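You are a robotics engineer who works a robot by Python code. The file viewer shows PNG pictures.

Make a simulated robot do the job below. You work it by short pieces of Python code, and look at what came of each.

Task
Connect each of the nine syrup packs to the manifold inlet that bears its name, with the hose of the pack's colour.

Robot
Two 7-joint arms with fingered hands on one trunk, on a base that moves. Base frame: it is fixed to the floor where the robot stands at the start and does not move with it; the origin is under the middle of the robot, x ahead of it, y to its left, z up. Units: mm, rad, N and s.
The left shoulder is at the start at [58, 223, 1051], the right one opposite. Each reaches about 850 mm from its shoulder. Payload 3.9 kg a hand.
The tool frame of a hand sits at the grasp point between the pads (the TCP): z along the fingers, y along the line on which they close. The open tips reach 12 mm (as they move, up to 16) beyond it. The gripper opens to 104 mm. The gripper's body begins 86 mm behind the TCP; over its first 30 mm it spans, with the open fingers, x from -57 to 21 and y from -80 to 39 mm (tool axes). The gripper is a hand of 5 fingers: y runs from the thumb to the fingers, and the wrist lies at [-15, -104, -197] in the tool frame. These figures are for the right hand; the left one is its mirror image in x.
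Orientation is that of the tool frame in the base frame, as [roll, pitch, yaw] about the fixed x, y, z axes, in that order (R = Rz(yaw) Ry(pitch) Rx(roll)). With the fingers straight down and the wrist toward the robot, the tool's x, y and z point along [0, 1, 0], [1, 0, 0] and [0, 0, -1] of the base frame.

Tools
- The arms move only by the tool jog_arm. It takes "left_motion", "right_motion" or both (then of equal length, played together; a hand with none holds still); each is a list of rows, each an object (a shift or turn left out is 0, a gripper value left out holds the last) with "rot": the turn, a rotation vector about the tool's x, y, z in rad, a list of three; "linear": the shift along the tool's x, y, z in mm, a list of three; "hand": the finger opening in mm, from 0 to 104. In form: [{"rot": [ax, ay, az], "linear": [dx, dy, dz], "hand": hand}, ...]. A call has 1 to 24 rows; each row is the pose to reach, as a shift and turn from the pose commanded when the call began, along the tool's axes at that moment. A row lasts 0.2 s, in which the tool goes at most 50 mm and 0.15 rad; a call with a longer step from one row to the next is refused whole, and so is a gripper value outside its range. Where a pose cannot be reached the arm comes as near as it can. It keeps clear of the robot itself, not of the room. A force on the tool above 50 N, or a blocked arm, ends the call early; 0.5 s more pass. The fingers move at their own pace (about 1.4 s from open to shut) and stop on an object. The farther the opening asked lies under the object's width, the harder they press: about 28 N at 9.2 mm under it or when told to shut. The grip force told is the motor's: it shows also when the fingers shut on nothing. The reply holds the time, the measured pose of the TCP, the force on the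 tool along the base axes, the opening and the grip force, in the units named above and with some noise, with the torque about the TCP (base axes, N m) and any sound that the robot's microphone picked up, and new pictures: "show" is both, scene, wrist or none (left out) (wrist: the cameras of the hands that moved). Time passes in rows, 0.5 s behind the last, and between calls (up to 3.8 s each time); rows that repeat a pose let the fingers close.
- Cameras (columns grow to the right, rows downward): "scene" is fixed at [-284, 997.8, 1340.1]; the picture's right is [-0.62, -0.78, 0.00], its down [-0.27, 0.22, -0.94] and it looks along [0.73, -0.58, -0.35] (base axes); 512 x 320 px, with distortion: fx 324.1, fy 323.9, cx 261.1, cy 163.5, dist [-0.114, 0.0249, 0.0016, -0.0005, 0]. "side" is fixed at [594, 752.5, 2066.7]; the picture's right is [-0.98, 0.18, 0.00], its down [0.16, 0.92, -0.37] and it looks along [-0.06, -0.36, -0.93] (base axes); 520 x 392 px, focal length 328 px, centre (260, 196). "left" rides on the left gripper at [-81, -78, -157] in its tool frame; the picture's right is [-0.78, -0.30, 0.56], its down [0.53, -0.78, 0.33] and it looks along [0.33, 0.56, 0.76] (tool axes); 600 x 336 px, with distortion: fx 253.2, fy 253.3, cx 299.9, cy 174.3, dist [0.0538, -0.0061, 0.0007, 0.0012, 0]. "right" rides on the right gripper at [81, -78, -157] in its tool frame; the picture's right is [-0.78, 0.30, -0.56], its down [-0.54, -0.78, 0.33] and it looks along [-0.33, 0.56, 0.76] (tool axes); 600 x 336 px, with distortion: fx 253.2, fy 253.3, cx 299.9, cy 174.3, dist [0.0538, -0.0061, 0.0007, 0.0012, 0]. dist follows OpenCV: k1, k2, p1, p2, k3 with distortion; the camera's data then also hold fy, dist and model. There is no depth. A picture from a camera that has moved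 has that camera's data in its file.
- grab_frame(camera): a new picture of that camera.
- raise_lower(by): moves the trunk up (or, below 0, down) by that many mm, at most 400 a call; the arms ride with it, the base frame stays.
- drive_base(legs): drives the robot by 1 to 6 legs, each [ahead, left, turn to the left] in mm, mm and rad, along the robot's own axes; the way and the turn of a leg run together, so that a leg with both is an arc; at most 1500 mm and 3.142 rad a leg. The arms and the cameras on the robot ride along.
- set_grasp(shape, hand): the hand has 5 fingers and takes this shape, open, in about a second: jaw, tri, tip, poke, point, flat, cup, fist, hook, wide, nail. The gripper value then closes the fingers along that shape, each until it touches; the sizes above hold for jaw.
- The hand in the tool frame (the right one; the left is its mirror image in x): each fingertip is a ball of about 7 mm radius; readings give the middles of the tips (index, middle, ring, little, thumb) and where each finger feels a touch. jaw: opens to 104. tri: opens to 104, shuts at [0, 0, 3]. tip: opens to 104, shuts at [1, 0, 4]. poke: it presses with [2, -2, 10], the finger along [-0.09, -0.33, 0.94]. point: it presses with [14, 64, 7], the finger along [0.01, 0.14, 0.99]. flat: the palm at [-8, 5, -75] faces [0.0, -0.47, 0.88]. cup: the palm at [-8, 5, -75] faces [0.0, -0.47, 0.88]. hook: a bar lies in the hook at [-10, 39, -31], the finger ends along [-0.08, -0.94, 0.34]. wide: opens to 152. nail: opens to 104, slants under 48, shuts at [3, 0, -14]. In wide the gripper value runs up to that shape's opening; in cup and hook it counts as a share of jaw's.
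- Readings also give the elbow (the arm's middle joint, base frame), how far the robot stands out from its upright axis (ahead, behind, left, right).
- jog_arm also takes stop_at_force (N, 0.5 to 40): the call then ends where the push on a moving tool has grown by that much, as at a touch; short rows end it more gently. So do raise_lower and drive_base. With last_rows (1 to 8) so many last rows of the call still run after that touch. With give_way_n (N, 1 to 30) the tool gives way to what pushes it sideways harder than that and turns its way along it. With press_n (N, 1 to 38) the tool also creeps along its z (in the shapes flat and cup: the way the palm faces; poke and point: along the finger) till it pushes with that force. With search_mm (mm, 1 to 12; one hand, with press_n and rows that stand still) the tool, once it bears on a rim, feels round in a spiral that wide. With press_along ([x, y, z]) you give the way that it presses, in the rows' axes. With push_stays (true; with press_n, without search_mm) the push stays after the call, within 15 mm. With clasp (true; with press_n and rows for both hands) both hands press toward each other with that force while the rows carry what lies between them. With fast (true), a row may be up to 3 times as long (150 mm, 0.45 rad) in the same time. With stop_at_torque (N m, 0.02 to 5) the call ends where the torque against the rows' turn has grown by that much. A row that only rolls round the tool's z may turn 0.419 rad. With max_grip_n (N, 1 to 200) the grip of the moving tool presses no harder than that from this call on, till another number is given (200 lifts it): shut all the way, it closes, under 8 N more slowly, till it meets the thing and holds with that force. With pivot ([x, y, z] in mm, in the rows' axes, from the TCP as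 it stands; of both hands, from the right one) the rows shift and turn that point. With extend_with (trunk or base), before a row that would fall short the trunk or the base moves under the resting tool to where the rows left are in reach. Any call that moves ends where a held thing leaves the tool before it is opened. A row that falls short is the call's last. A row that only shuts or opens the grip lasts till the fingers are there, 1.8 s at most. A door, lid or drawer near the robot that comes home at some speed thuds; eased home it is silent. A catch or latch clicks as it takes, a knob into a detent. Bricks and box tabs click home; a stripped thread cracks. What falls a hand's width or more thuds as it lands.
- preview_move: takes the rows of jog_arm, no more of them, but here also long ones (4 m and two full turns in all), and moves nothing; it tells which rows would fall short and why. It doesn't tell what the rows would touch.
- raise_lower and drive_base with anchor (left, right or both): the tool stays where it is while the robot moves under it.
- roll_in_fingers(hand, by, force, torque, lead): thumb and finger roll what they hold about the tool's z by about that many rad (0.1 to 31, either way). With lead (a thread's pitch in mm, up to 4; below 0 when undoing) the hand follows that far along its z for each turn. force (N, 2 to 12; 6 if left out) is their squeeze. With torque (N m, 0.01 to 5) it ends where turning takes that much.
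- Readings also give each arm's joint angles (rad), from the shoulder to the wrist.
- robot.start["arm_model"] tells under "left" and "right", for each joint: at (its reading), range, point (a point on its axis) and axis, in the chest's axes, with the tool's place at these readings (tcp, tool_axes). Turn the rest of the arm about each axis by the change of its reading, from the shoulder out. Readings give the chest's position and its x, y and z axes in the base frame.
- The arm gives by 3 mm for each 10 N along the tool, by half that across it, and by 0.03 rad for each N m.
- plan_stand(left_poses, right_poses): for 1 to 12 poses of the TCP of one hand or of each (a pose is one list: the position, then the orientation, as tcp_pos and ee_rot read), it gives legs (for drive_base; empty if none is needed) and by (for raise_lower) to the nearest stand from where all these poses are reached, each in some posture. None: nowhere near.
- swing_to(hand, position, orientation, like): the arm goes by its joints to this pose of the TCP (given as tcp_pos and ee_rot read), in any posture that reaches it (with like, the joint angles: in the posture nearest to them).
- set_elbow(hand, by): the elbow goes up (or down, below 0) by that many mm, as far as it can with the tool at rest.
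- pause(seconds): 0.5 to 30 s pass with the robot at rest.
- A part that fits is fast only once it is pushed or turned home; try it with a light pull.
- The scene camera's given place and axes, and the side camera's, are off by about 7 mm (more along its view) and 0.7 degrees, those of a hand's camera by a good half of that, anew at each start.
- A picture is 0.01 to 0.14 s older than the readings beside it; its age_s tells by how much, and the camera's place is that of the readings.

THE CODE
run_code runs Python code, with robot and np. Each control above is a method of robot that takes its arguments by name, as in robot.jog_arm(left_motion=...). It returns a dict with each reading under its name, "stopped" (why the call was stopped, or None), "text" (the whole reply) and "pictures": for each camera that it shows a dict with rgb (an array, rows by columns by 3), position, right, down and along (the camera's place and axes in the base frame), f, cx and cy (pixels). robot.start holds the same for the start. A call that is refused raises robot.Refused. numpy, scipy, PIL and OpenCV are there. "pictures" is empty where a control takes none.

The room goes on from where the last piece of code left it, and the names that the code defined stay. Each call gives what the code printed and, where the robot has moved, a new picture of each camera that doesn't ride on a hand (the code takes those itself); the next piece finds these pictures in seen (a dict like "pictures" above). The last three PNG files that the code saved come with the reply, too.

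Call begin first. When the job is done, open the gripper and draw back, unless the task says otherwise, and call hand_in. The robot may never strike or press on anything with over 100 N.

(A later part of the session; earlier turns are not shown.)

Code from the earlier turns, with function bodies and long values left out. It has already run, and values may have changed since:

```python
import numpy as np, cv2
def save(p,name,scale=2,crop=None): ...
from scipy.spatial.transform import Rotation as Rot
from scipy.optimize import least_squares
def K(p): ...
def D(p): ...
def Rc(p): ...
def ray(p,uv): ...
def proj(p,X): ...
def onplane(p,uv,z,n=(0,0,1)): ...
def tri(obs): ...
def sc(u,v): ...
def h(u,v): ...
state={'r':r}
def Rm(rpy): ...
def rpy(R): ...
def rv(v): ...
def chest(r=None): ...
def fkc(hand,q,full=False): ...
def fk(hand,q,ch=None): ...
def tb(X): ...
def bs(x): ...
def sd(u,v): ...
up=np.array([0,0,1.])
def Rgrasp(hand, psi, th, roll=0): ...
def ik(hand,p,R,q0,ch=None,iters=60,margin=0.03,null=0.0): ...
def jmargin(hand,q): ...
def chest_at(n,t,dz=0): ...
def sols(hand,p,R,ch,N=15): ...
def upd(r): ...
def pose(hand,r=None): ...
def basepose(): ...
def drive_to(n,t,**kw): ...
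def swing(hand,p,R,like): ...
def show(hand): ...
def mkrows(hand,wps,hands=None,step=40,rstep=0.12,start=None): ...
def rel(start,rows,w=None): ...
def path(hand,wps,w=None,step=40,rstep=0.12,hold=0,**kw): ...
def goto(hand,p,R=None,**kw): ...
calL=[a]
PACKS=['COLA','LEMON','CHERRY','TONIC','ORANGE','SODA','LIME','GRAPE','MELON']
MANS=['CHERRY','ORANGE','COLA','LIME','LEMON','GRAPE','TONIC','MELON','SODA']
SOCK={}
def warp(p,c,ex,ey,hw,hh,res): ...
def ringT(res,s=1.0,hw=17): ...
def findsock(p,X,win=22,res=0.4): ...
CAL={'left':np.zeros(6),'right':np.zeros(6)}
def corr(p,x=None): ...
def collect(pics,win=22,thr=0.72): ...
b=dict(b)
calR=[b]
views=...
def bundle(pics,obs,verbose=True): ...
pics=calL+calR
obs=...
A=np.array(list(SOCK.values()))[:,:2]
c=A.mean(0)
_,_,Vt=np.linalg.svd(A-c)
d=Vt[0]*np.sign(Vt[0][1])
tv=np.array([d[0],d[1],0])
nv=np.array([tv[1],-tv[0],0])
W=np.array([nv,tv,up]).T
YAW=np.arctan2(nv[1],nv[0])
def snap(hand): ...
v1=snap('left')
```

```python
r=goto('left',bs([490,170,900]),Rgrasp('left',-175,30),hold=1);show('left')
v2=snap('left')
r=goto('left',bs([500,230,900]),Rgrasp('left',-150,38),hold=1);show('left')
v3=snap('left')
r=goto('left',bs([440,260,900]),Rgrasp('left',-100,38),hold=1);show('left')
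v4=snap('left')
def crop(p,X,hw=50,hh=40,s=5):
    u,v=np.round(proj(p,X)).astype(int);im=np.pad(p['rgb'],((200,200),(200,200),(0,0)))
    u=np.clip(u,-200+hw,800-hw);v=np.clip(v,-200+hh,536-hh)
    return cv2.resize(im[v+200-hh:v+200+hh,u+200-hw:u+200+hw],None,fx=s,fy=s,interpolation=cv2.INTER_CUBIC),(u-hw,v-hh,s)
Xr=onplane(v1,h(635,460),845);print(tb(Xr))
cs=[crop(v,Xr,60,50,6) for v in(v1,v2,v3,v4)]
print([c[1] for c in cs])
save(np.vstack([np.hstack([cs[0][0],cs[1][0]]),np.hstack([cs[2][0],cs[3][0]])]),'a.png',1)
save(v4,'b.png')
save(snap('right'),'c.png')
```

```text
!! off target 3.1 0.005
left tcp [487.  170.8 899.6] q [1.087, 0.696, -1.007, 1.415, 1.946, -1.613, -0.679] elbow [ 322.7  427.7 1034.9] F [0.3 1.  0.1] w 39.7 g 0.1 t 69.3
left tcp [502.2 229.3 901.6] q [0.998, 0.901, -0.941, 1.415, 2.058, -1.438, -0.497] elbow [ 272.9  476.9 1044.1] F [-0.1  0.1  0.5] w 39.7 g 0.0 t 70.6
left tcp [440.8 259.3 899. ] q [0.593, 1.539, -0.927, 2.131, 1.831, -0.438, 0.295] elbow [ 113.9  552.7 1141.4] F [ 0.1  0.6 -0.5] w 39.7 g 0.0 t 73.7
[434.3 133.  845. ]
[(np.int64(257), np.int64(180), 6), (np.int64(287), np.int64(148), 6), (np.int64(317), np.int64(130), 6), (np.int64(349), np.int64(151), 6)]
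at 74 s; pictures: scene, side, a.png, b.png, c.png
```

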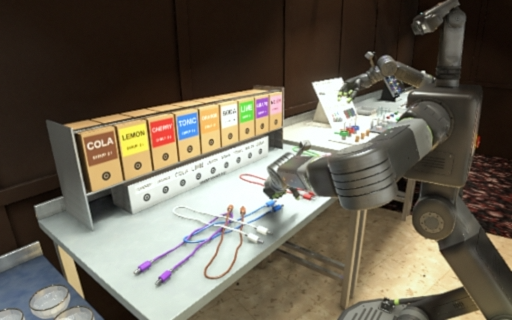

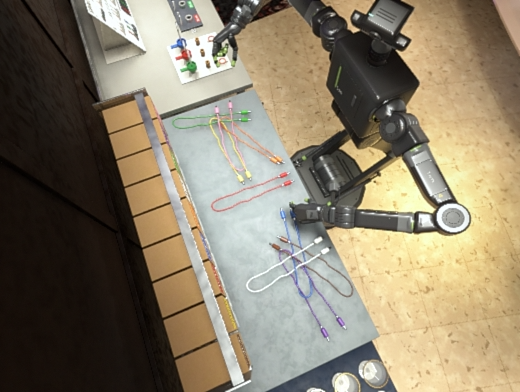

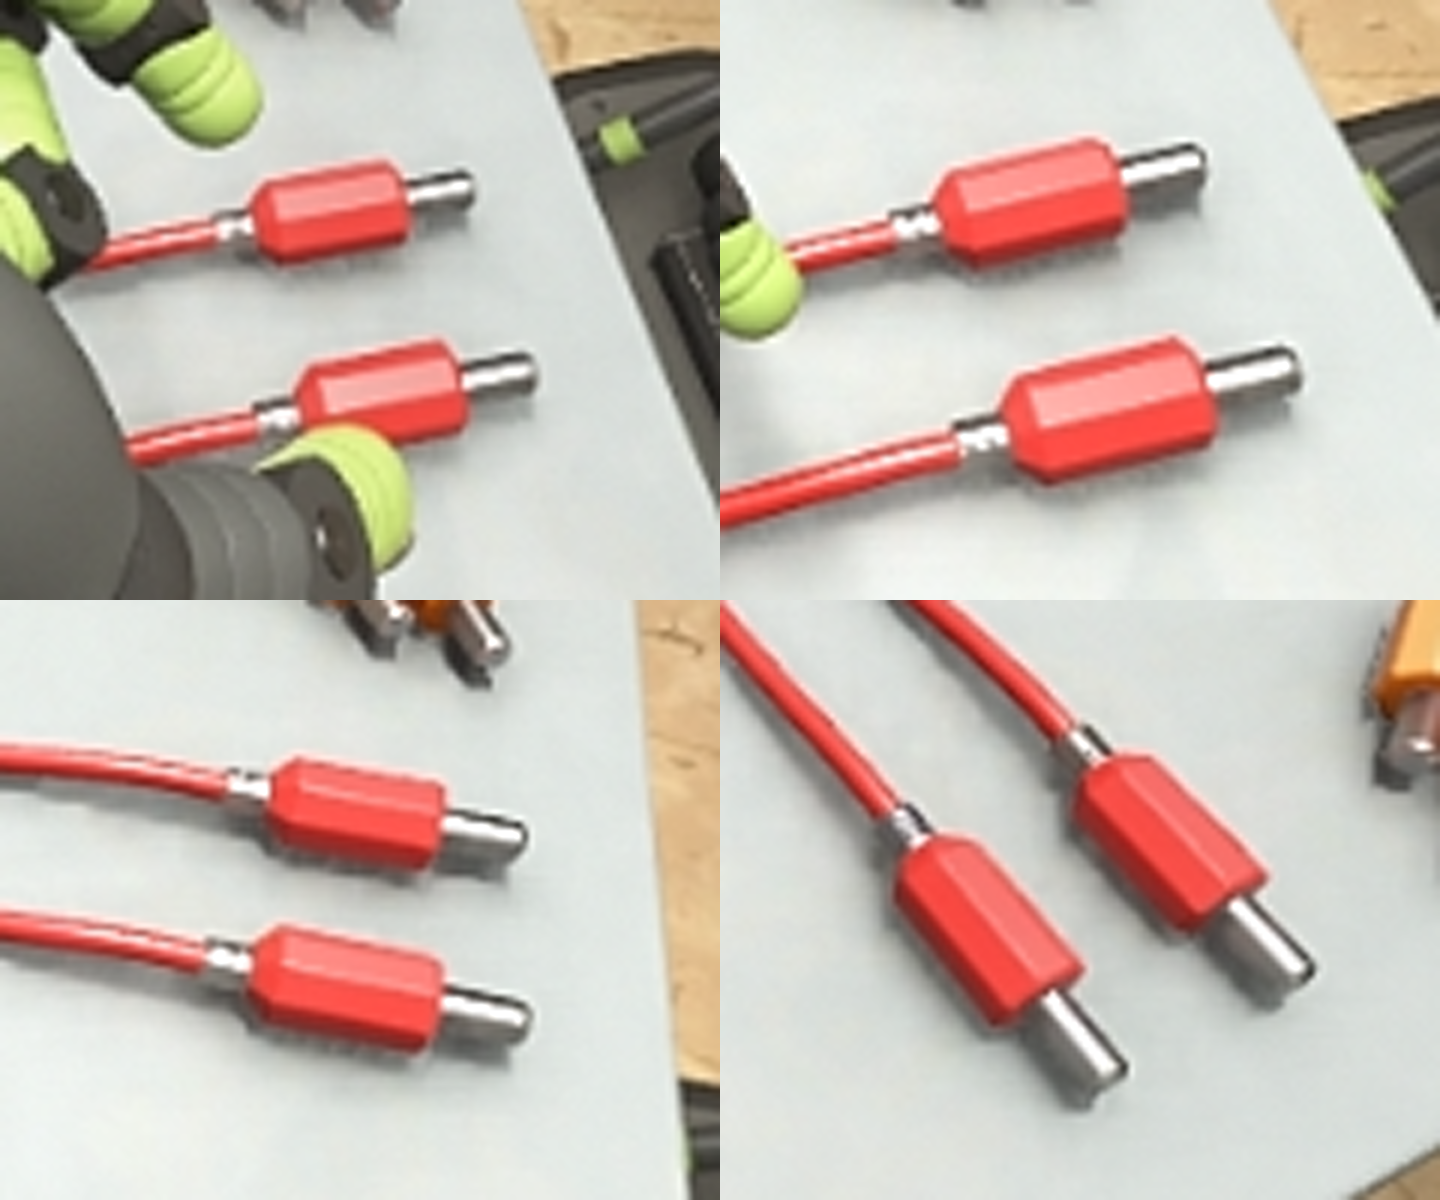

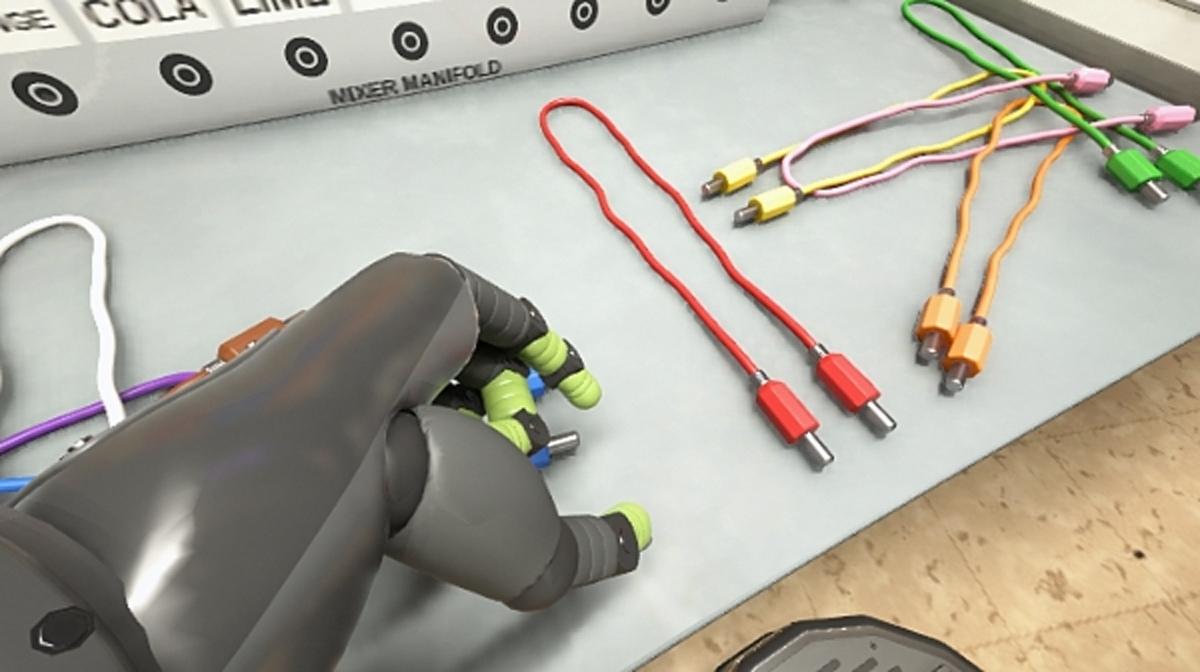

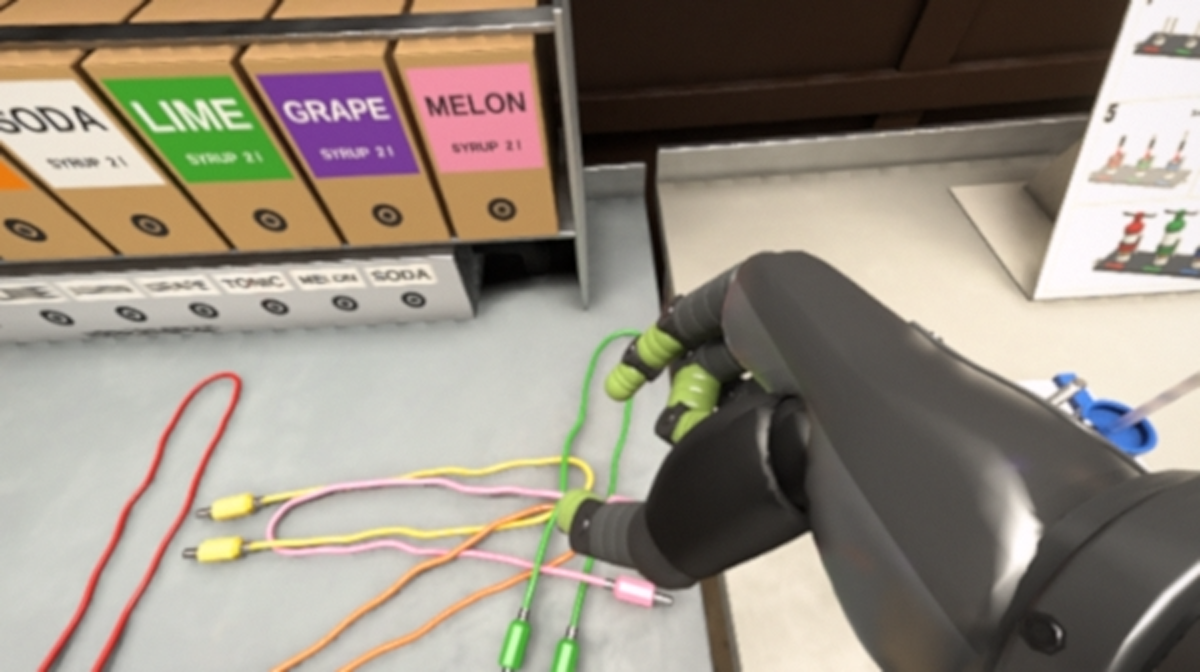

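```python
def cp(i,u,v):
    x0,y0,s=cs[i][1];u-=720*(i%2);v-=600*(i//2);return ((v1,v2,v3,v4)[i],(x0+(u+.5)/s-.5,y0+(v+.5)/s-.5))
F=dict(tipA=[(474,187),(1206,166),(527,836),(1300,975)],ferA=[(232,227),(914,221),(248,789),(1087,745)],
 tipB=[(538,371),(1300,365),(531,1019),(1114,1078)],ferB=[(275,415),(980,433),(229,958),(906,825)],
 topA_f=[(385,175),(1098,160),(432,790),(1252,878)],topA_b=[(272,197),(962,188),(296,770),(1132,768)])
for k,v in F.items():
    X,e=tri([cp(i,*uv) for i,uv in enumerate(v)]);print(k,tb(X),e)
ims=[warp(v,bs([435,133,844]),-tv,-nv,45,55,0.2) for v in (v2,v3,v4)]
save(np.hstack(ims),'a.png',1)
```

```text
tipA [407.  115.2 850.6] [0.3, 0.6, 0.7, 0.5]
ferA [457.5 113.3 849. ] [0.6, 0.9, 0.9, 0.5]
tipB [406.5 154.3 849.9] [0.8, 0.2, 0.8, 0.5]
ferB [457.6 153.2 849.4] [0.2, 0.8, 0.5, 0.3]
topA_f [424.1 109.  850.9] [0.4, 0.9, 1.1, 0.9]
topA_b [449.  110.7 852.3] [0.4, 1.0, 1.1, 0.8]
at 74 s; pictures: a.png
```

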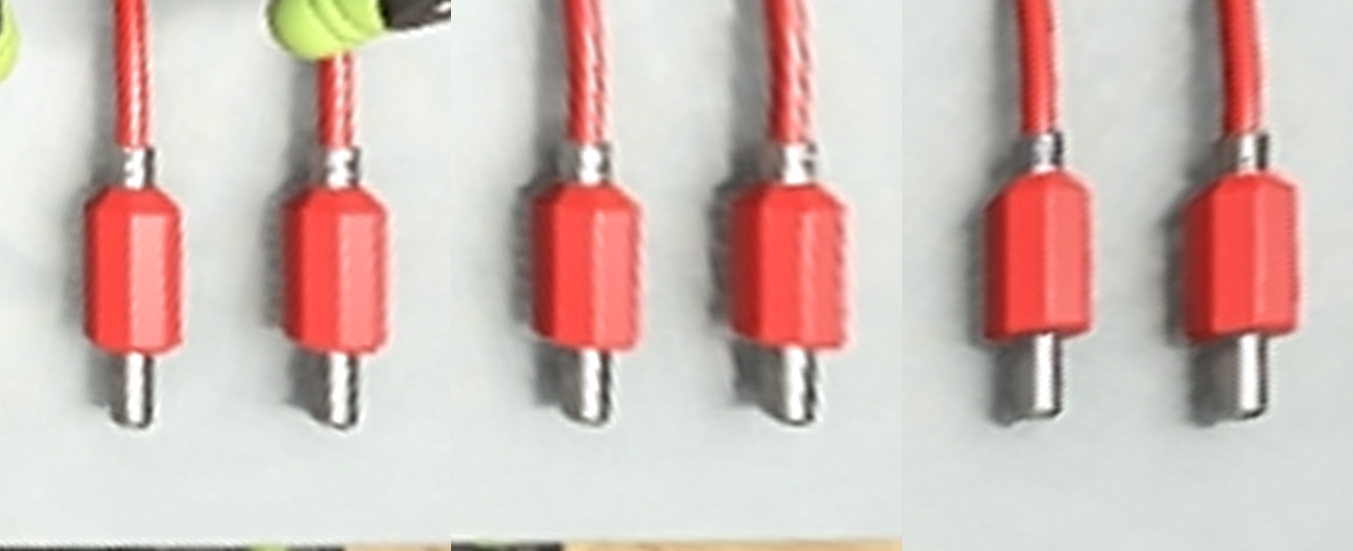

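```python
# plug frame: origin = middle of the flats, x toward the pin tip
DIM=dict(w=18.0,f=13.0,b=13.0,cone=5.0,cr=4.5,pin=16.0,pr=4.0)
def plugverts(d=None):
    d=d or DIM
    an=np.radians(22.5+45*np.arange(8));R8=d['w']/2/np.cos(np.radians(22.5))
    ring=lambda x,r,an:np.c_[np.full(len(an),x),r*np.cos(an),r*np.sin(an)]
    a24=np.radians(15*np.arange(24))
    body=np.vstack([ring(d['f'],R8-1,an),ring(d['f']-1,R8,an),ring(-d['b'],R8,an),ring(-d['b']-d['cone'],d['cr'],an)])
    pin=np.vstack([ring(d['f'],d['pr'],a24),ring(d['f']+d['pin']-1.2,d['pr'],a24),ring(d['f']+d['pin'],d['pr']-1.2,a24)])
    return body,pin
def plugR(psi,pitch=0,roll=0):
    return W@Rot.from_euler('xyz',[roll,-pitch,psi],degrees=True).as_matrix()
def outline(p,c,R,d=None):
    out=[]
    for V in plugverts(d):
        uv=proj(p,V@R.T+c);hull=cv2.convexHull(uv.astype(np.float32),returnPoints=False)[:,0];out.append((uv[hull],hull))
    return out
def overlay(p,plugs,hw=45,hh=40,s=7,X=None,pts=None):
    im,(x0,y0,_)=crop(p,plugs[0][0] if X is None else X,hw,hh,s);im=im.copy()
    f=lambda uv:np.round(((np.array(uv)-[x0,y0]+.5)*s-.5)*16).astype(np.int32)
    for c,R in plugs:
        for uv,_ in outline(p,c,R): cv2.polylines(im,[f(uv)],True,(0,255,255),1,cv2.LINE_AA,4)
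    if pts is not None:
        for uv in pts: cv2.circle(im,tuple(int(v) for v in f(uv)),24,(255,0,255),-1,cv2.LINE_AA,4)
    return im
from scipy.ndimage import map_coordinates
def samp(p,uv):
    if 'lab' not in p:
        lab=cv2.cvtColor(p['rgb'].astype(np.float32)/255,cv2.COLOR_RGB2LAB);p['lab']=lab
    return np.stack([map_coordinates(p['lab'][...,k],[uv[...,1],uv[...,0]],order=1,mode='nearest') for k in range(3)],-1)
def edgepts(p,c,R,d=None,rng_=2.5,mask=None,usepin=True,wl=0.15):
    V=plugverts(d);O=outline(p,c,R,d);out=[]
    pinfront=(p['position']-c)@R[:,0]>DIM['f']
    for part,((uv,hull),VV) in enumerate(zip(O,V)):
        if part==1 and not usepin: continue
        cen=uv.mean(0);other=O[1-part][0].astype(np.float32)
        for i in range(len(hull)):
            a,b=uv[i],uv[(i+1)%len(hull)];Lg=np.linalg.norm(b-a)
            if Lg<(1.0 if part==0 else 0.3):continue
            nrm=np.array([b[1]-a[1],a[0]-b[0]])/Lg
            if nrm@(a-cen)<0:nrm=-nrm
            k=int(max(1,round(Lg)))
            if Lg<1 and np.random.rand()>Lg: continue
            for s_ in (np.arange(k)+.5)/k:
                P3=VV[hull[i]]*(1-s_)+VV[hull[(i+1)%len(hull)]]*s_;q=a*(1-s_)+b*s_
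                if part==0 and P3[0]<-DIM['b']-3:continue
                if cv2.pointPolygonTest(other,(float(q[0]),float(q[1])),True)>(-1.5 if part==1 else -1.0):continue
                if not(3<q[0]<p['rgb'].shape[1]-4 and 3<q[1]<p['rgb'].shape[0]-4):continue
                if mask is not None and mask[int(round(q[1])),int(round(q[0]))]:continue
                out.append((part,P3,q,nrm))
    if not out:return []
    ts=np.arange(-rng_-.5,rng_+.51,0.25)
    UV=np.array([o[2] for o in out])[:,None]+ts[None,:,None]*np.array([o[3] for o in out])[:,None]
    Sx=samp(p,UV);res=[]
    for o,S1 in zip(out,Sx):
        g=S1[4:]-S1[:-4];tt=ts[2:-2]
        if o[0]==0: m=np.sqrt((g[:,0]*wl)**2+g[:,1]**2+g[:,2]**2)
        else: m=np.maximum(g[:,0],0)
        m2=m*np.exp(-0.5*(tt/(rng_*0.9))**2);j=np.argmax(m2)
        if m[j]<(4 if o[0]==0 else 8) or j==0 or j==len(tt)-1:continue
        lo,hi=max(0,j-3),min(len(tt),j+4);wv=np.maximum(m[lo:hi]-0.5*m[j],0)
        t_=(wv*tt[lo:hi]).sum()/wv.sum()
        res.append((o[0],o[1],o[2]+t_*o[3],o[3]))
    return res
def fitplug(views,posef,x0,sig,masks=None,rngs=(4,3,2,1.5),pinw=0.5,wl=0.15,usepin=True):
    x=np.array(x0,float)
    for rg in rngs:
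        E=[]
        for i,p in enumerate(views):
            c,R=posef(x,p);E.append(edgepts(p,c,R,rng_=rg,mask=None if masks is None else masks[i],wl=wl,usepin=usepin))
        def res(x,raw=False):
            o=[]
            for p,e in zip(views,E):
                if len(e)<2:continue
                c,R=posef(x,p);uv=proj(p,np.array([z[1] for z in e])@R.T+c)
                o.append(((uv-np.array([z[2] for z in e]))*np.array([z[3] for z in e])).sum(1)*np.array([pinw if z[0] else 1 for z in e]))
            o=np.concatenate(o) if o else np.zeros(0)
            return o if raw else o/0.5
        def allres(x):
            o=res(x);o=np.sign(o)*np.sqrt(np.log1p(o**2));return np.r_[o,(x-x0)/np.array(sig)]
        s=least_squares(allres,x,max_nfev=15);x=s.x
    e=res(x,True);cov=np.linalg.inv(s.jac.T@s.jac)
    return x,E,(float(np.median(np.abs(e))) if len(e) else 9,len(e)),np.sqrt(np.diag(cov))
def tablepose(x,p=None): return bs(x[:3]),plugR(x[3],x[4],x[5])
ims=[]
for x0 in ([436,154,849,178,0,0],[436,114,849,178,0,0]):
    x,E,st,sdv=fitplug([v2,v3,v4],tablepose,x0,[5,5,5,10,5,3]);print(x,st,sdv)
    ims.append(np.hstack([overlay(v,[tablepose(x)],32,28,7,pts=[z[2] for z in e]) for v,e in zip((v2,v3,v4),E)]))
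save(np.vstack(ims),'a.png',1)
```

```text
[435.4 151.8 844.8 178.4   2.4  -8. ] (0.16262803472260112, 289) [0.1 0.2 0.3 0.8 1.2 0.7]
[435.6 111.5 844.8 178.1   3.   -1. ] (0.1586933832647904, 261) [0.1 0.3 0.3 1.1 1.4 0.8]
at 74 s; pictures: a.png
```

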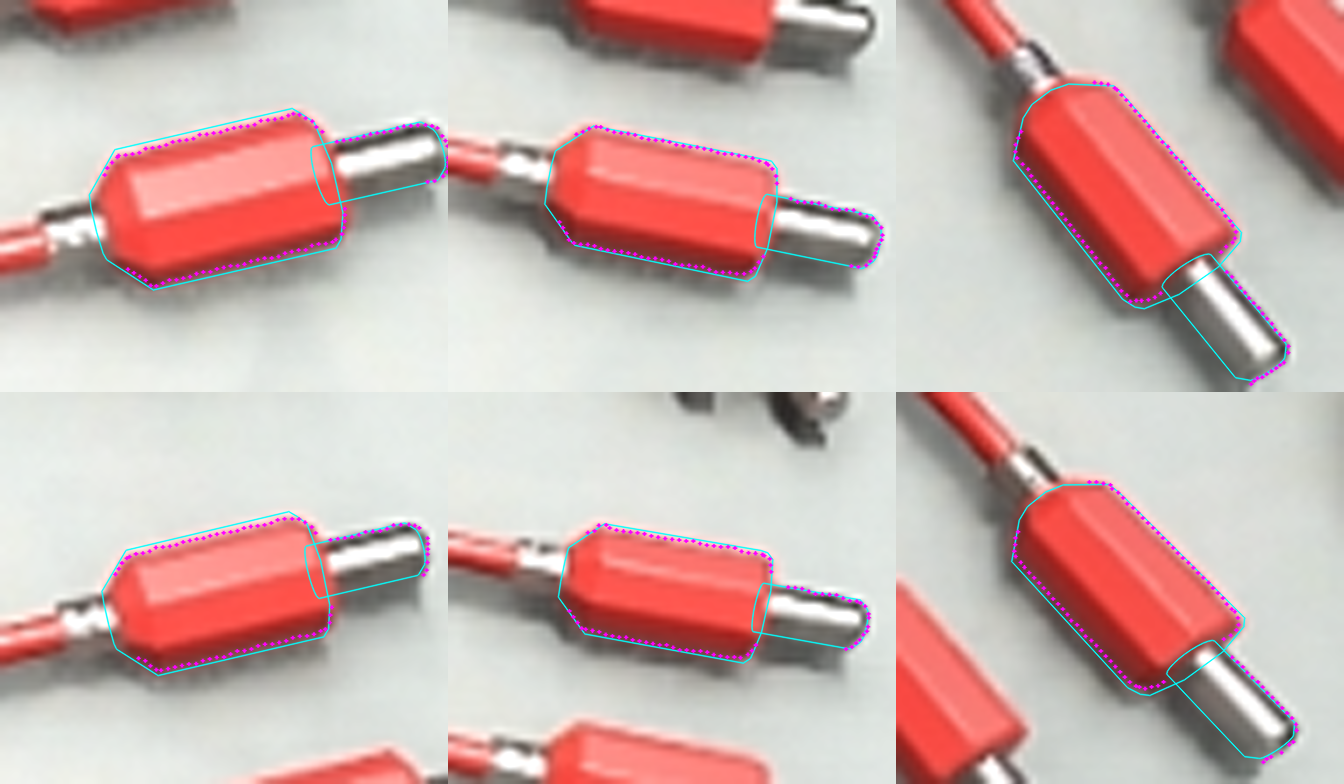

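```python
for w in (16,16.5,17,17.5):
  for fb in (12.5,13,13.5):
    DIM.update(w=w,f=fb,b=fb,pin=16,pr=4.0)
    o=[]
    for x0 in ([435.4,152,845,178,0,0],[435.5,111.5,845,178,0,0]):
        x,E,st,sdv=fitplug([v2,v3,v4],tablepose,x0,[5,5,5,10,2,1],rngs=(2,2,1.5))
        c,R=tablepose(x);rr=[[],[]]
        for p,e in zip((v2,v3,v4),E):
            for z in e: rr[z[0]].append(-(proj(p,R@z[1]+c)-z[2])@z[3])
        o.append((x.round(1).tolist(),[round(float(f(k)),2) for k in rr for f in(np.mean,np.std)]))
    print(w,fb,o)
```

```text
16 12.5 [([435.2, 152.4, 846.2, 179.5, 0.3, 0.4], [0.06, 0.23, 0.08, 0.31]), ([435.4, 112.5, 846.4, 179.3, 0.9, 0.9], [0.09, 0.24, 0.17, 0.37])]
16 13 [([435.5, 152.4, 846.1, 179.7, -0.2, 0.4], [0.01, 0.19, 0.02, 0.25]), ([435.7, 112.5, 846.3, 179.5, 0.8, 1.0], [0.04, 0.2, 0.14, 0.33])]
16 13.5 [([435.7, 152.3, 845.9, 179.9, -0.2, 0.5], [-0.05, 0.21, -0.04, 0.26]), ([435.8, 112.3, 846.1, 179.9, 0.4, 1.0], [-0.01, 0.24, 0.04, 0.25])]
16.5 12.5 [([435.2, 152.3, 846.0, 179.1, 0.9, -1.1], [-0.08, 0.27, 0.13, 0.32]), ([435.4, 112.4, 846.2, 179.4, 0.9, -0.9], [-0.01, 0.23, 0.22, 0.37])]
16.5 13 [([435.5, 152.3, 845.8, 179.6, 0.3, -1.2], [-0.13, 0.2, 0.07, 0.28]), ([435.6, 112.2, 845.9, 179.7, 0.6, -0.9], [-0.06, 0.19, 0.16, 0.33])]
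16.5 13.5 [([435.7, 152.0, 845.4, 179.6, 0.2, -1.2], [-0.19, 0.22, -0.03, 0.26]), ([435.7, 112.0, 845.6, 179.7, 0.6, -0.8], [-0.12, 0.22, 0.04, 0.28])]
17 12.5 [([435.3, 152.1, 845.6, 179.0, 1.2, -3.0], [-0.21, 0.29, 0.19, 0.36]), ([435.4, 112.2, 845.9, 180.0, 0.2, -2.8], [-0.11, 0.24, 0.27, 0.42])]
17 13 [([435.4, 151.9, 845.3, 179.2, 0.8, -3.1], [-0.26, 0.25, 0.08, 0.3]), ([435.6, 112.0, 845.7, 179.5, 0.8, -2.8], [-0.16, 0.2, 0.15, 0.33])]
17 13.5 [([435.6, 151.5, 844.6, 178.9, 1.2, -3.0], [-0.3, 0.28, 0.0, 0.29]), ([435.7, 111.6, 845.2, 179.4, 0.9, -2.7], [-0.21, 0.24, 0.05, 0.28])]
17.5 12.5 [([435.2, 151.7, 844.9, 178.8, 1.2, -4.3], [-0.33, 0.36, 0.19, 0.38]), ([435.5, 112.0, 845.6, 179.6, 0.5, -4.3], [-0.2, 0.26, 0.3, 0.43])]
17.5 13 [([435.4, 151.3, 844.4, 178.8, 1.0, -4.5], [-0.37, 0.34, 0.12, 0.37]), ([435.6, 111.6, 845.2, 179.5, 0.7, -4.4], [-0.25, 0.23, 0.17, 0.36])]
17.5 13.5 [([435.5, 150.9, 843.7, 178.3, 1.8, -4.7], [-0.41, 0.35, -0.02, 0.38]), ([435.7, 111.0, 844.4, 178.9, 1.4, -4.3], [-0.28, 0.28, 0.08, 0.32])]
at 74 s; pictures: none, as the robot has not moved
```

```python
DIM.update(w=16,f=13.2,b=13.2,pin=16,pr=4.0)
TH=40
r=goto('left',bs([560,260,930]),Rgrasp('left',-70,TH),w=26)
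r=goto('left',bs([660,280,875]),Rgrasp('left',-60,TH),w=26,hold=2);show('left');print(r['left_fingertips'])
r=goto('left',bs([660,280,843]),Rgrasp('left',-60,TH),step=2,stop_at_force=3);show('left');print(r['text'])
p,R=pose('left');print([tb(p+R@np.array(f)) for f in r['left_fingertips']])
save(snap('right'),'a.png');save(snap('left'),'b.png')
```

```text
!! off target 3.8 0.008
left tcp [657.1 278.2 873.2] q [0.777, 0.969, -0.864, 1.712, 0.714, -0.759, 1.497] elbow [ 229.7  492.3 1018.4] F [ 0.1 -0.9 -0.8] w 28.8 g 0.0 t 76.5
[[-1.1, 20.1, 4.2], [7.4, -3.9, -46.9], [24.9, -7.2, -55.3], [36.4, -8.4, -61.9], [0.0, -21.3, 2.9]]
STOPPED: stopped in row 15 (left hand): the force on the tool changed by as much as was asked; the commanded pose now lies on the row's line, as far along as the tool got
  !! off target 9.0 0.002
left tcp [661.5 280.6 851.9] q [0.744, 0.946, -0.866, 1.669, 0.675, -0.712, 1.494] elbow [ 231.6  484.4 1005.3] F [-0.4  0.4  0.8] w 24.0 g 9.8 t 80.0
time_s: 80.0
left_tcp_pos: [581.9, 421.5, 851.9]
left_ee_rot: [3.14, 0.699, 2.318]
left_wrist_force: [-0.5, 0.3, 0.8]
left_torque: [0.02, 0.02, -0.01]
left_gripper_width: 24.0
left_grasp_force: 9.8
left_shape: tip
left_fingertips: [[-2.0, 10.0, 0.3], [7.4, -4.2, -50.4], [25.5, -7.4, -57.8], [36.8, -7.5, -64.1], [-0.7, -8.6, -0.2]]
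left_joint angles: [0.744, 0.946, -0.866, 1.669, 0.675, -0.712, 1.494]
left_elbow: [117.3, 524.0, 1005.3]
right_tcp_pos: [569.4, -155.4, 1119.2]
right_ee_rot: [-3.133, -0.665, 1.446]
right_wrist_force: [0.2, 0.2, -1.4]
right_torque: [-0.04, -0.02, -0.04]
right_gripper_width: 39.4
right_grasp_force: 0.1
right_shape: tip
right_fingertips: [[-0.3, 26.5, 3.8], [-8.9, -3.9, -46.5], [-25.2, -7.3, -54.4], [-35.5, -7.7, -62.3], [-0.1, -27.4, 2.7]]
right_joint angles: [1.337, 1.492, -0.869, 2.176, 1.459, -1.101, 1.333]
right_elbow: [272.4, -495.7, 1157.4]
left joints allow a turn about the tool's z of: [0.524, -2.618]
trunk travel left (down, up): [-273.0, 118.0]
robot x, y, heading: [72.1, 20.0, 0.243]
stands out: [624.0, 382.0, 558.0, 618.0]
chest position: [59.5, 15.9, 1158.7]
chest axes: [[0.9686, 0.2431, -0.0524], [-0.2434, 0.9699, 0.0002], [0.0509, 0.0125, 0.9986]]
stopped in row 15 (left hand): the force on the tool changed by as much as was asked; the commanded pose now lies on the row's line, as far along as the tool got
[array([671. , 284.1, 853. ]), array([638.8, 311.5, 885.7]), array([626.7, 326. , 879.7]), array([620.3, 337. , 877.3]), array([654.2, 275.9, 852.5])]
at 80 s; pictures: scene, side, a.png, b.png
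```

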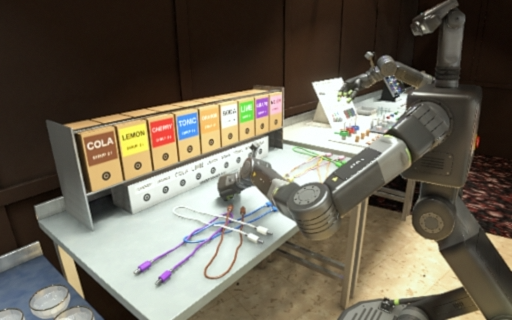

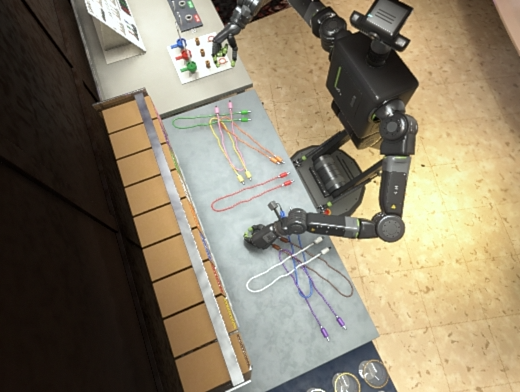

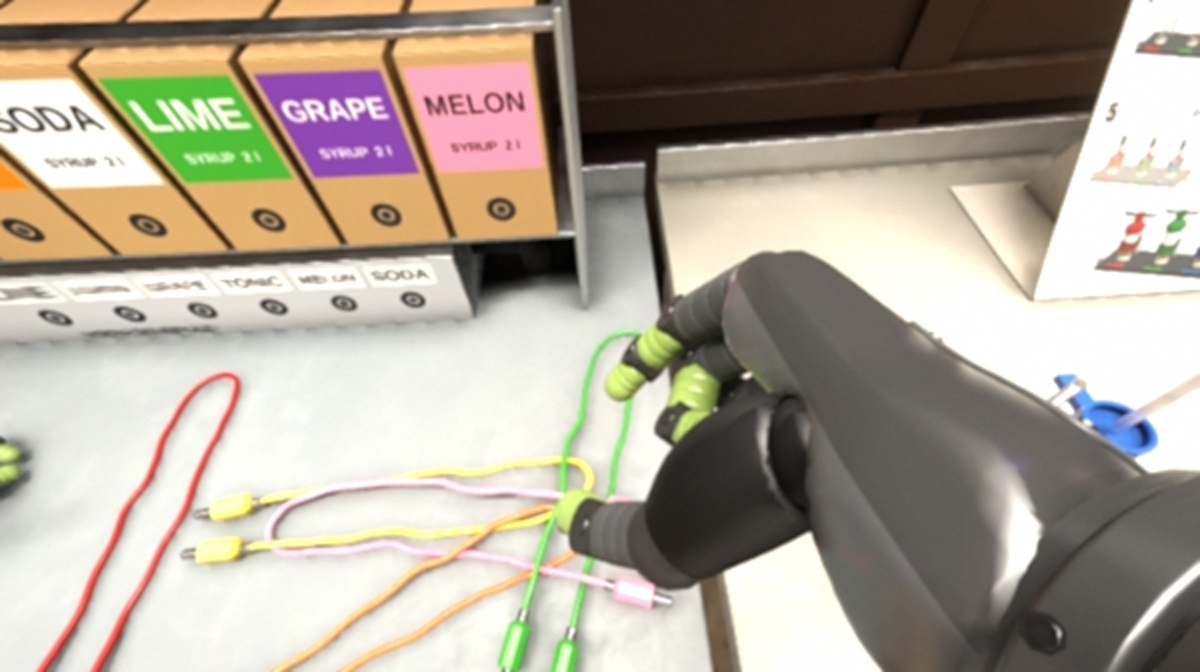

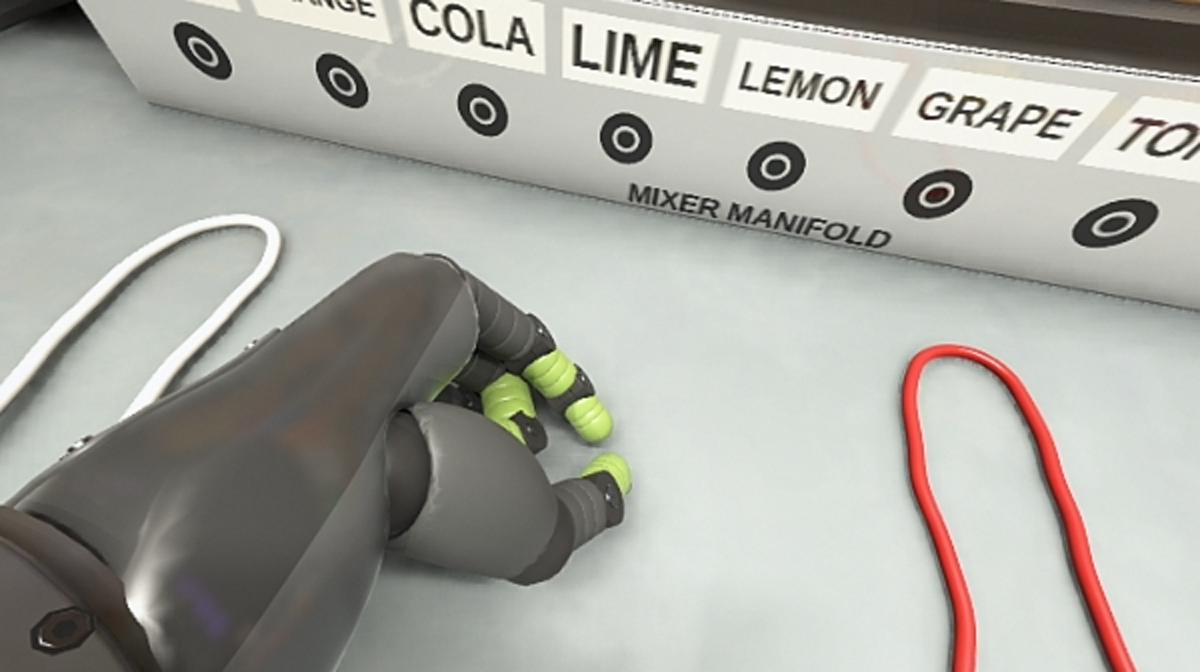

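```python
r=upd(robot.pause(seconds=1));print({k:v for k,v in r.items() if k.startswith('left') and 'joint' not in k})
p,R=pose('left')
r=goto('left',p+[0,0,20],R,hold=2);print({k:v for k,v in r.items() if k.startswith('left') and 'joint' not in k})
a=snap('left')
r=goto('left',p+[0,0,20],R,hold=2,w=40);print({k:v for k,v in r.items() if k.startswith('left') and 'joint' not in k})
r=goto('left',p+[0,0,20],R,hold=3,w=26);print({k:v for k,v in r.items() if k.startswith('left') and 'joint' not in k})
b=snap('left')
save(np.hstack([a['rgb'][130:300,200:380],b['rgb'][130:300,200:380]]),'a.png',4)
```

```text
{'left_tcp_pos': [582.5, 421.8, 851.4], 'left_ee_rot': [3.14, 0.701, 2.319], 'left_wrist_force': [0.1, 0.8, 1.6], 'left_mean force': [-0.05, 0.23, 1.03], 'left_torque': [-0.01, 0.08, 0.0], 'left_gripper_width': 28.6, 'left_grasp_force': 0.1, 'left_shape': 'tip', 'left_fingertips': [[0.0, 20.3, 4.5], [8.7, -3.9, -48.1], [25.0, -7.3, -54.7], [35.6, -7.5, -61.9], [-1.5, -21.1, 3.6]], 'left_touch': [None, None, None, None, [4.5, -23.1, 10.9]], 'left_elbow': [117.3, 524.0, 1005.3]}
{'left_tcp_pos': [582.7, 420.8, 871.5], 'left_ee_rot': [3.141, 0.701, 2.319], 'left_wrist_force': [0.1, 0.0, 0.0], 'left_mean force': [-0.02, -0.23, 0.07], 'left_torque': [-0.01, 0.03, 0.02], 'left_gripper_width': 26.3, 'left_grasp_force': 0.0, 'left_shape': 'tip', 'left_fingertips': [[0.0, 20.3, 4.5], [8.7, -3.9, -48.1], [25.0, -7.3, -54.7], [35.6, -7.5, -61.9], [0.1, -21.2, 2.7]], 'left_elbow': [118.5, 532.7, 1014.6]}
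{'left_tcp_pos': [581.1, 422.5, 871.1], 'left_ee_rot': [3.141, 0.701, 2.319], 'left_wrist_force': [-0.9, -0.3, 0.4], 'left_mean force': [0.2, -0.02, 0.04], 'left_torque': [0.02, 0.0, 0.01], 'left_gripper_width': 40.1, 'left_grasp_force': 0.1, 'left_shape': 'tip', 'left_fingertips': [[0.0, 26.7, 3.9], [8.7, -3.9, -48.1], [25.0, -7.3, -54.7], [35.6, -7.5, -61.9], [0.0, -28.6, 2.8]], 'left_elbow': [118.0, 529.0, 1016.2]}
{'left_tcp_pos': [582.9, 421.2, 872.7], 'left_ee_rot': [3.141, 0.701, 2.319], 'left_wrist_force': [-0.5, -0.3, 0.0], 'left_mean force': [0.13, 0.23, 0.08], 'left_torque': [0.0, -0.01, 0.02], 'left_gripper_width': 26.6, 'left_grasp_force': 0.1, 'left_shape': 'tip', 'left_fingertips': [[-0.8, 15.9, 2.3], [8.7, -3.9, -48.1], [24.7, -6.7, -56.3], [36.2, -7.8, -62.6], [-1.1, -15.1, 1.6]], 'left_elbow': [115.9, 528.4, 1014.9]}
at 84 s; pictures: scene, side, a.png
```

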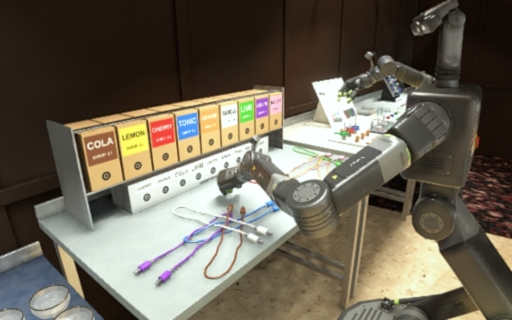

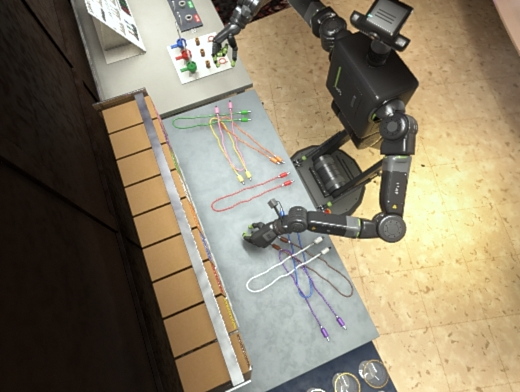

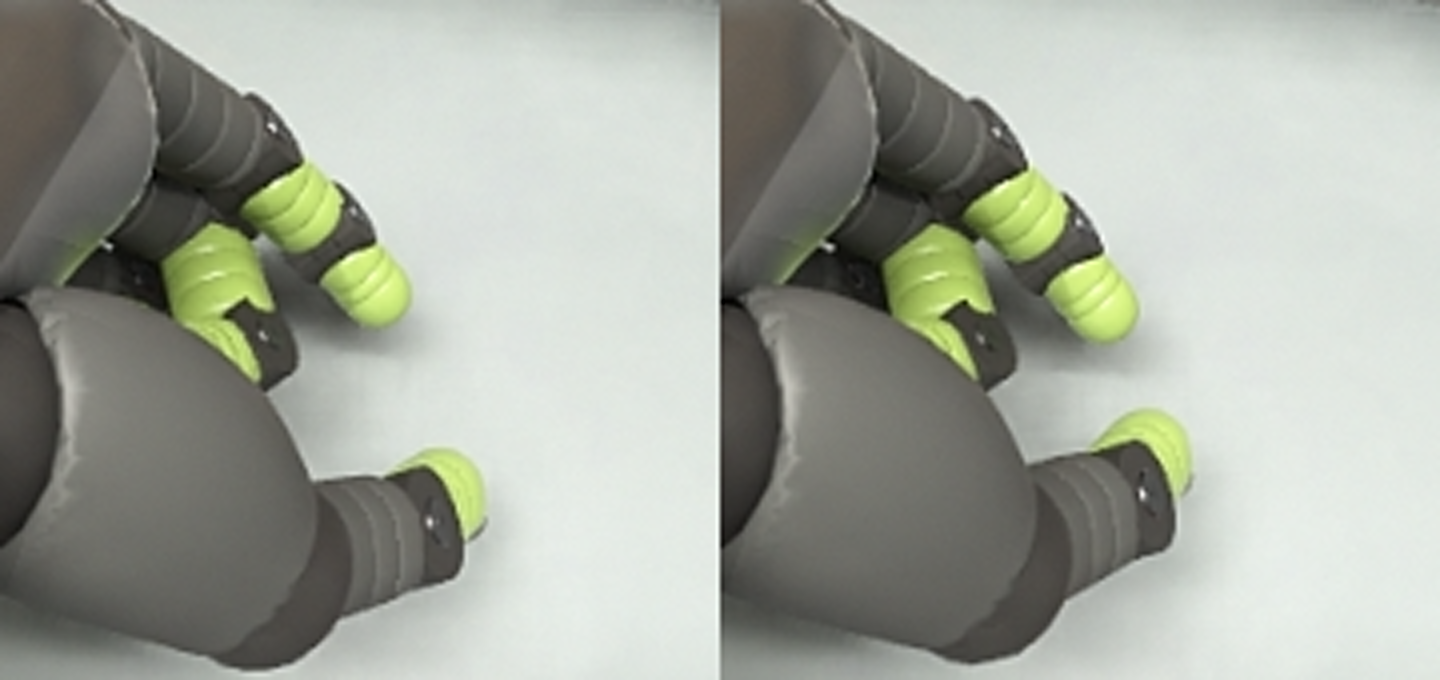

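```python
def fing(hand):
    r=state['r'];f=r[hand+'_fingertips'];print('t',r['time_s'],'w',r[hand+'_gripper_width'],'g',r[hand+'_grasp_force'],'idx',f[0],'th',f[4],'touch',r.get(hand+'_touch'))
for i in range(3): upd(robot.pause(seconds=0.5));fing('left')
def grip(hand,w,n=2,**kw): return upd(robot.jog_arm(**{hand+'_motion':[{'hand':float(w)}]*n},**kw))
for w in (40,26,20,26):
    grip('left',w,1);print('cmd',w);fing('left')
    for i in range(2): upd(robot.pause(seconds=0.5));fing('left')
p,R=pose('left')
for i in range(2):
    r=goto('left',p+[0,0,20*(1-i)],R,step=5);fing('left')
```

```text
t 84.8 w 27.4 g 0.0 idx [-0.2, 20.1, 4.0] th [-0.1, -20.7, 3.4] touch None
t 85.3 w 27.4 g 0.1 idx [-0.2, 20.1, 4.0] th [-0.1, -20.7, 3.4] touch None
t 85.8 w 27.4 g 0.1 idx [-0.2, 20.1, 4.0] th [-0.1, -20.7, 3.4] touch None
cmd 40
t 86.5 w 40.3 g 0.2 idx [0.1, 26.7, 3.7] th [-0.8, -27.6, 3.2] touch None
t 87.0 w 40.2 g 0.0 idx [0.1, 26.7, 3.7] th [-0.8, -27.6, 3.2] touch None
t 87.6 w 40.2 g 0.0 idx [0.1, 26.7, 3.7] th [-0.8, -27.6, 3.2] touch None
cmd 26
t 88.8 w 25.5 g 0.0 idx [-1.2, 15.5, 2.6] th [-0.2, -17.7, 2.2] touch None
t 89.3 w 26.2 g 0.1 idx [-0.3, 19.6, 4.6] th [0.7, -20.6, 2.7] touch None
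t 89.8 w 26.2 g 0.1 idx [-0.3, 19.6, 4.6] th [0.7, -20.6, 2.7] touch None
cmd 20
t 91.0 w 18.7 g 0.1 idx [-0.9, 16.5, 4.4] th [0.3, -18.2, 3.9] touch None
t 91.5 w 19.5 g 0.0 idx [-0.9, 16.5, 4.4] th [0.3, -18.2, 3.9] touch None
t 92.0 w 19.5 g 0.0 idx [-0.9, 16.5, 4.4] th [0.3, -18.2, 3.9] touch None
cmd 26
t 92.8 w 25.7 g 0.1 idx [0.0, 20.0, 4.3] th [1.3, -20.7, 2.8] touch None
t 93.3 w 26.1 g 0.0 idx [0.0, 20.0, 4.3] th [1.3, -20.7, 2.8] touch None
t 93.8 w 26.1 g 0.0 idx [0.0, 20.0, 4.3] th [1.3, -20.7, 2.8] touch None
t 95.0 w 26.1 g 0.0 idx [0.0, 20.0, 4.3] th [1.3, -20.7, 2.8] touch None
t 96.2 w 26.1 g 0.1 idx [0.0, 20.0, 4.3] th [1.3, -20.7, 2.8] touch None
at 96 s; pictures: scene, side
```

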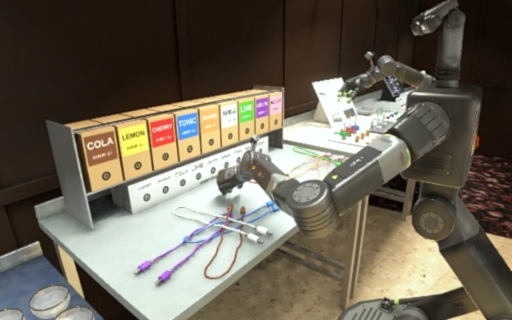

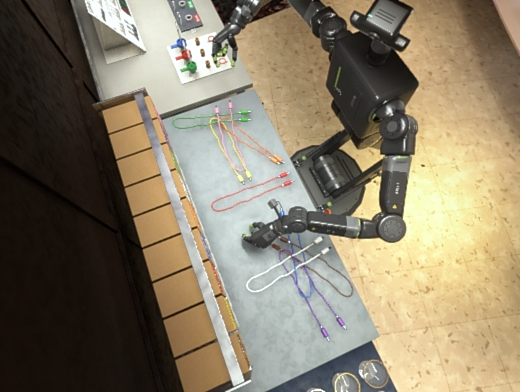

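```python
PIN=np.array([0,0,3.4]);ZAX=846.5;ZG=852.8
def tcp_for(hand,x,back=1.0,th=None):
    R=Rgrasp(hand,x[3],th or TH);a=plugR(x[3])[:,0]
    p=bs(x[:3])-back*a-R@PIN;p[2]=ZG+max(0,x[2]-ZAX-1)
    return p,R
def meanpose(hand,n=2):
    ps=[pose(hand)]
    for i in range(n-1):
        upd(robot.pause(seconds=0.5));ps.append(pose(hand))
    return np.mean([p for p,_ in ps],0),Rot.from_matrix([R for _,R in ps]).mean().as_matrix()
def settle(hand,p,R,tol=0.8,n=3,**kw):
    for i in range(n):
        pm,Rm_=pose(hand)
        if np.linalg.norm(pm-p)<tol and np.linalg.norm(Rot.from_matrix(Rm_.T@R).as_rotvec())<0.008:break
        r=upd(robot.jog_arm(**{hand+'_motion':rel((pm,Rm_),[(p,R)]*2)},**kw))
        if r.get('stopped'):break
    return pose(hand)[0]-p
def psi_of(hand):
    p,R=pose(hand);y=tb(R[:,1]);y=y if hand=='left' else -y
    return np.degrees(np.arctan2(-y[0],y[1]))
def travel(hand,p1,psi1,th=None,zs=None,w=None,psi0=None,**kw):
    # straight move with the heading turned through the hand's natural side
    th=th or TH;p0,R0=pose(hand);a=psi_of(hand) if psi0 is None else psi0
    nat=lambda s:((s+270)%360-270) if hand=='left' else ((s+90)%360-90)
    a=nat(a);b=nat(psi1);k=max(1,int(np.ceil(abs(b-a)/30)))
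    wps=[]
    for i in range(1,k+1):
        wps.append((p0+(p1-p0)*i/k,Rgrasp(hand,a+(b-a)*i/k,th)))
    return path(hand,wps,w=w,**kw)
xB=np.array([435.6,152.4,846.2,180,0,0])
p,R=tcp_for('left',xB)
r=goto('left',pose('left')[0]+[0,0,60])
r=travel('left',p+[0,0,80],xB[3],w=28);show('left')
r=goto('left',p+[0,0,35],R,hold=1);print(settle('left',p+[0,0,35],R));show('left');fing('left')
v=snap('left')
save(overlay(v,[tablepose(xB)],70,55,6),'a.png',1)
```

```text
left tcp [440.4 152.7 931.3] q [1.052, 0.656, -0.937, 1.497, 2.028, -1.752, -0.508] elbow [ 324.8  418.7 1024.3] F [-0.2 -1.   0. ] w 27.9 g 0.2 t 101.4
[0.8 0.4 1.1]
left tcp [439.6 152.6 888.9] q [1.002, 0.651, -0.979, 1.459, 1.986, -1.709, -0.6] elbow [ 321.   419.1 1007.4] F [0.6 0.3 0.8] w 27.9 g 0.0 t 103.8
t 103.8 w 27.9 g 0.0 idx [0.6, 21.1, 3.7] th [-0.2, -21.5, 2.3] touch None
at 104 s; pictures: scene, side, a.png
```

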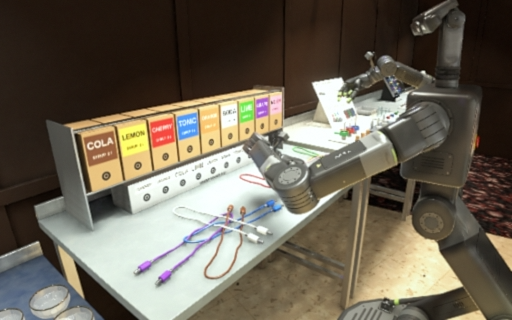

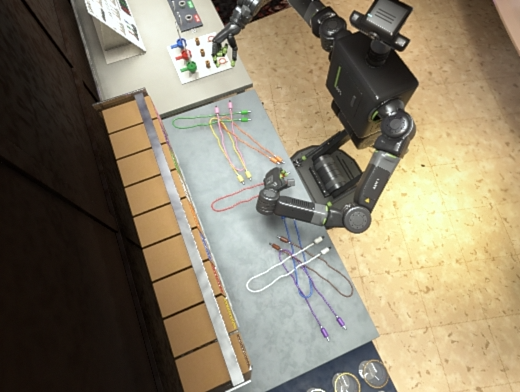

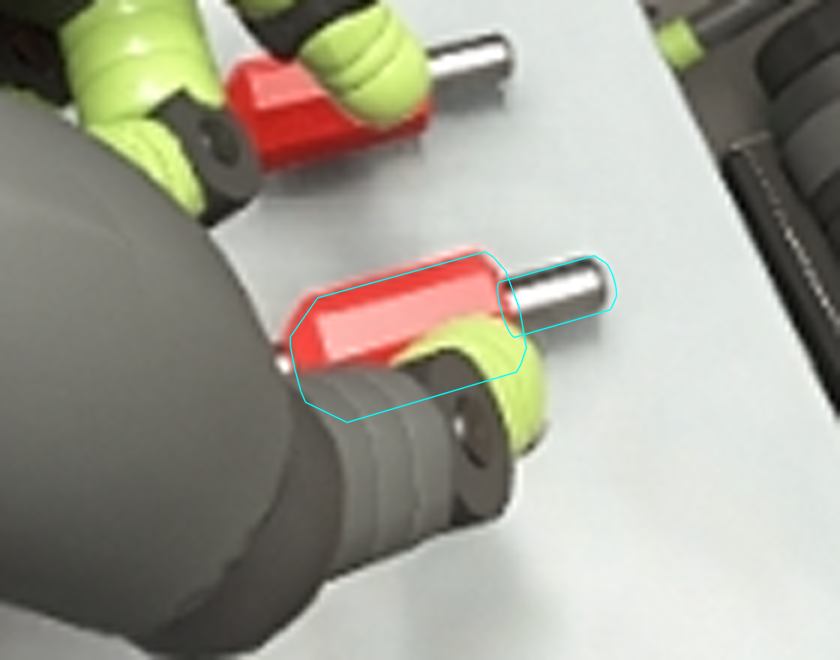

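```python
r=goto('left',p+[0,0,6],R,step=10,hold=1);show('left')
r=goto('left',p,R,step=3,hold=2);show('left');fing('left');print(tb(p))
v=snap('left')
save(overlay(v,[tablepose(xB)],70,55,6),'a.png',1)
```

```text
!! off target 3.6 0.007
left tcp [437.7 149.  859.5] q [0.958, 0.634, -0.991, 1.414, 1.955, -1.686, -0.654] elbow [317.4 412.3 999.4] F [-0.8 -0.1  0.8] w 27.9 g 0.1 t 105.0
left tcp [440.2 154.5 852.6] q [0.953, 0.634, -0.995, 1.4, 1.941, -1.684, -0.674] elbow [313.2 410.7 998. ] F [-0.  -0.6  0.6] w 28.1 g 0.0 t 106.1
t 106.1 w 28.1 g 0.0 idx [0.6, 21.1, 3.7] th [-0.2, -21.5, 2.3] touch None
[438.8 152.4 852.8]
at 106 s; pictures: scene, side, a.png
```

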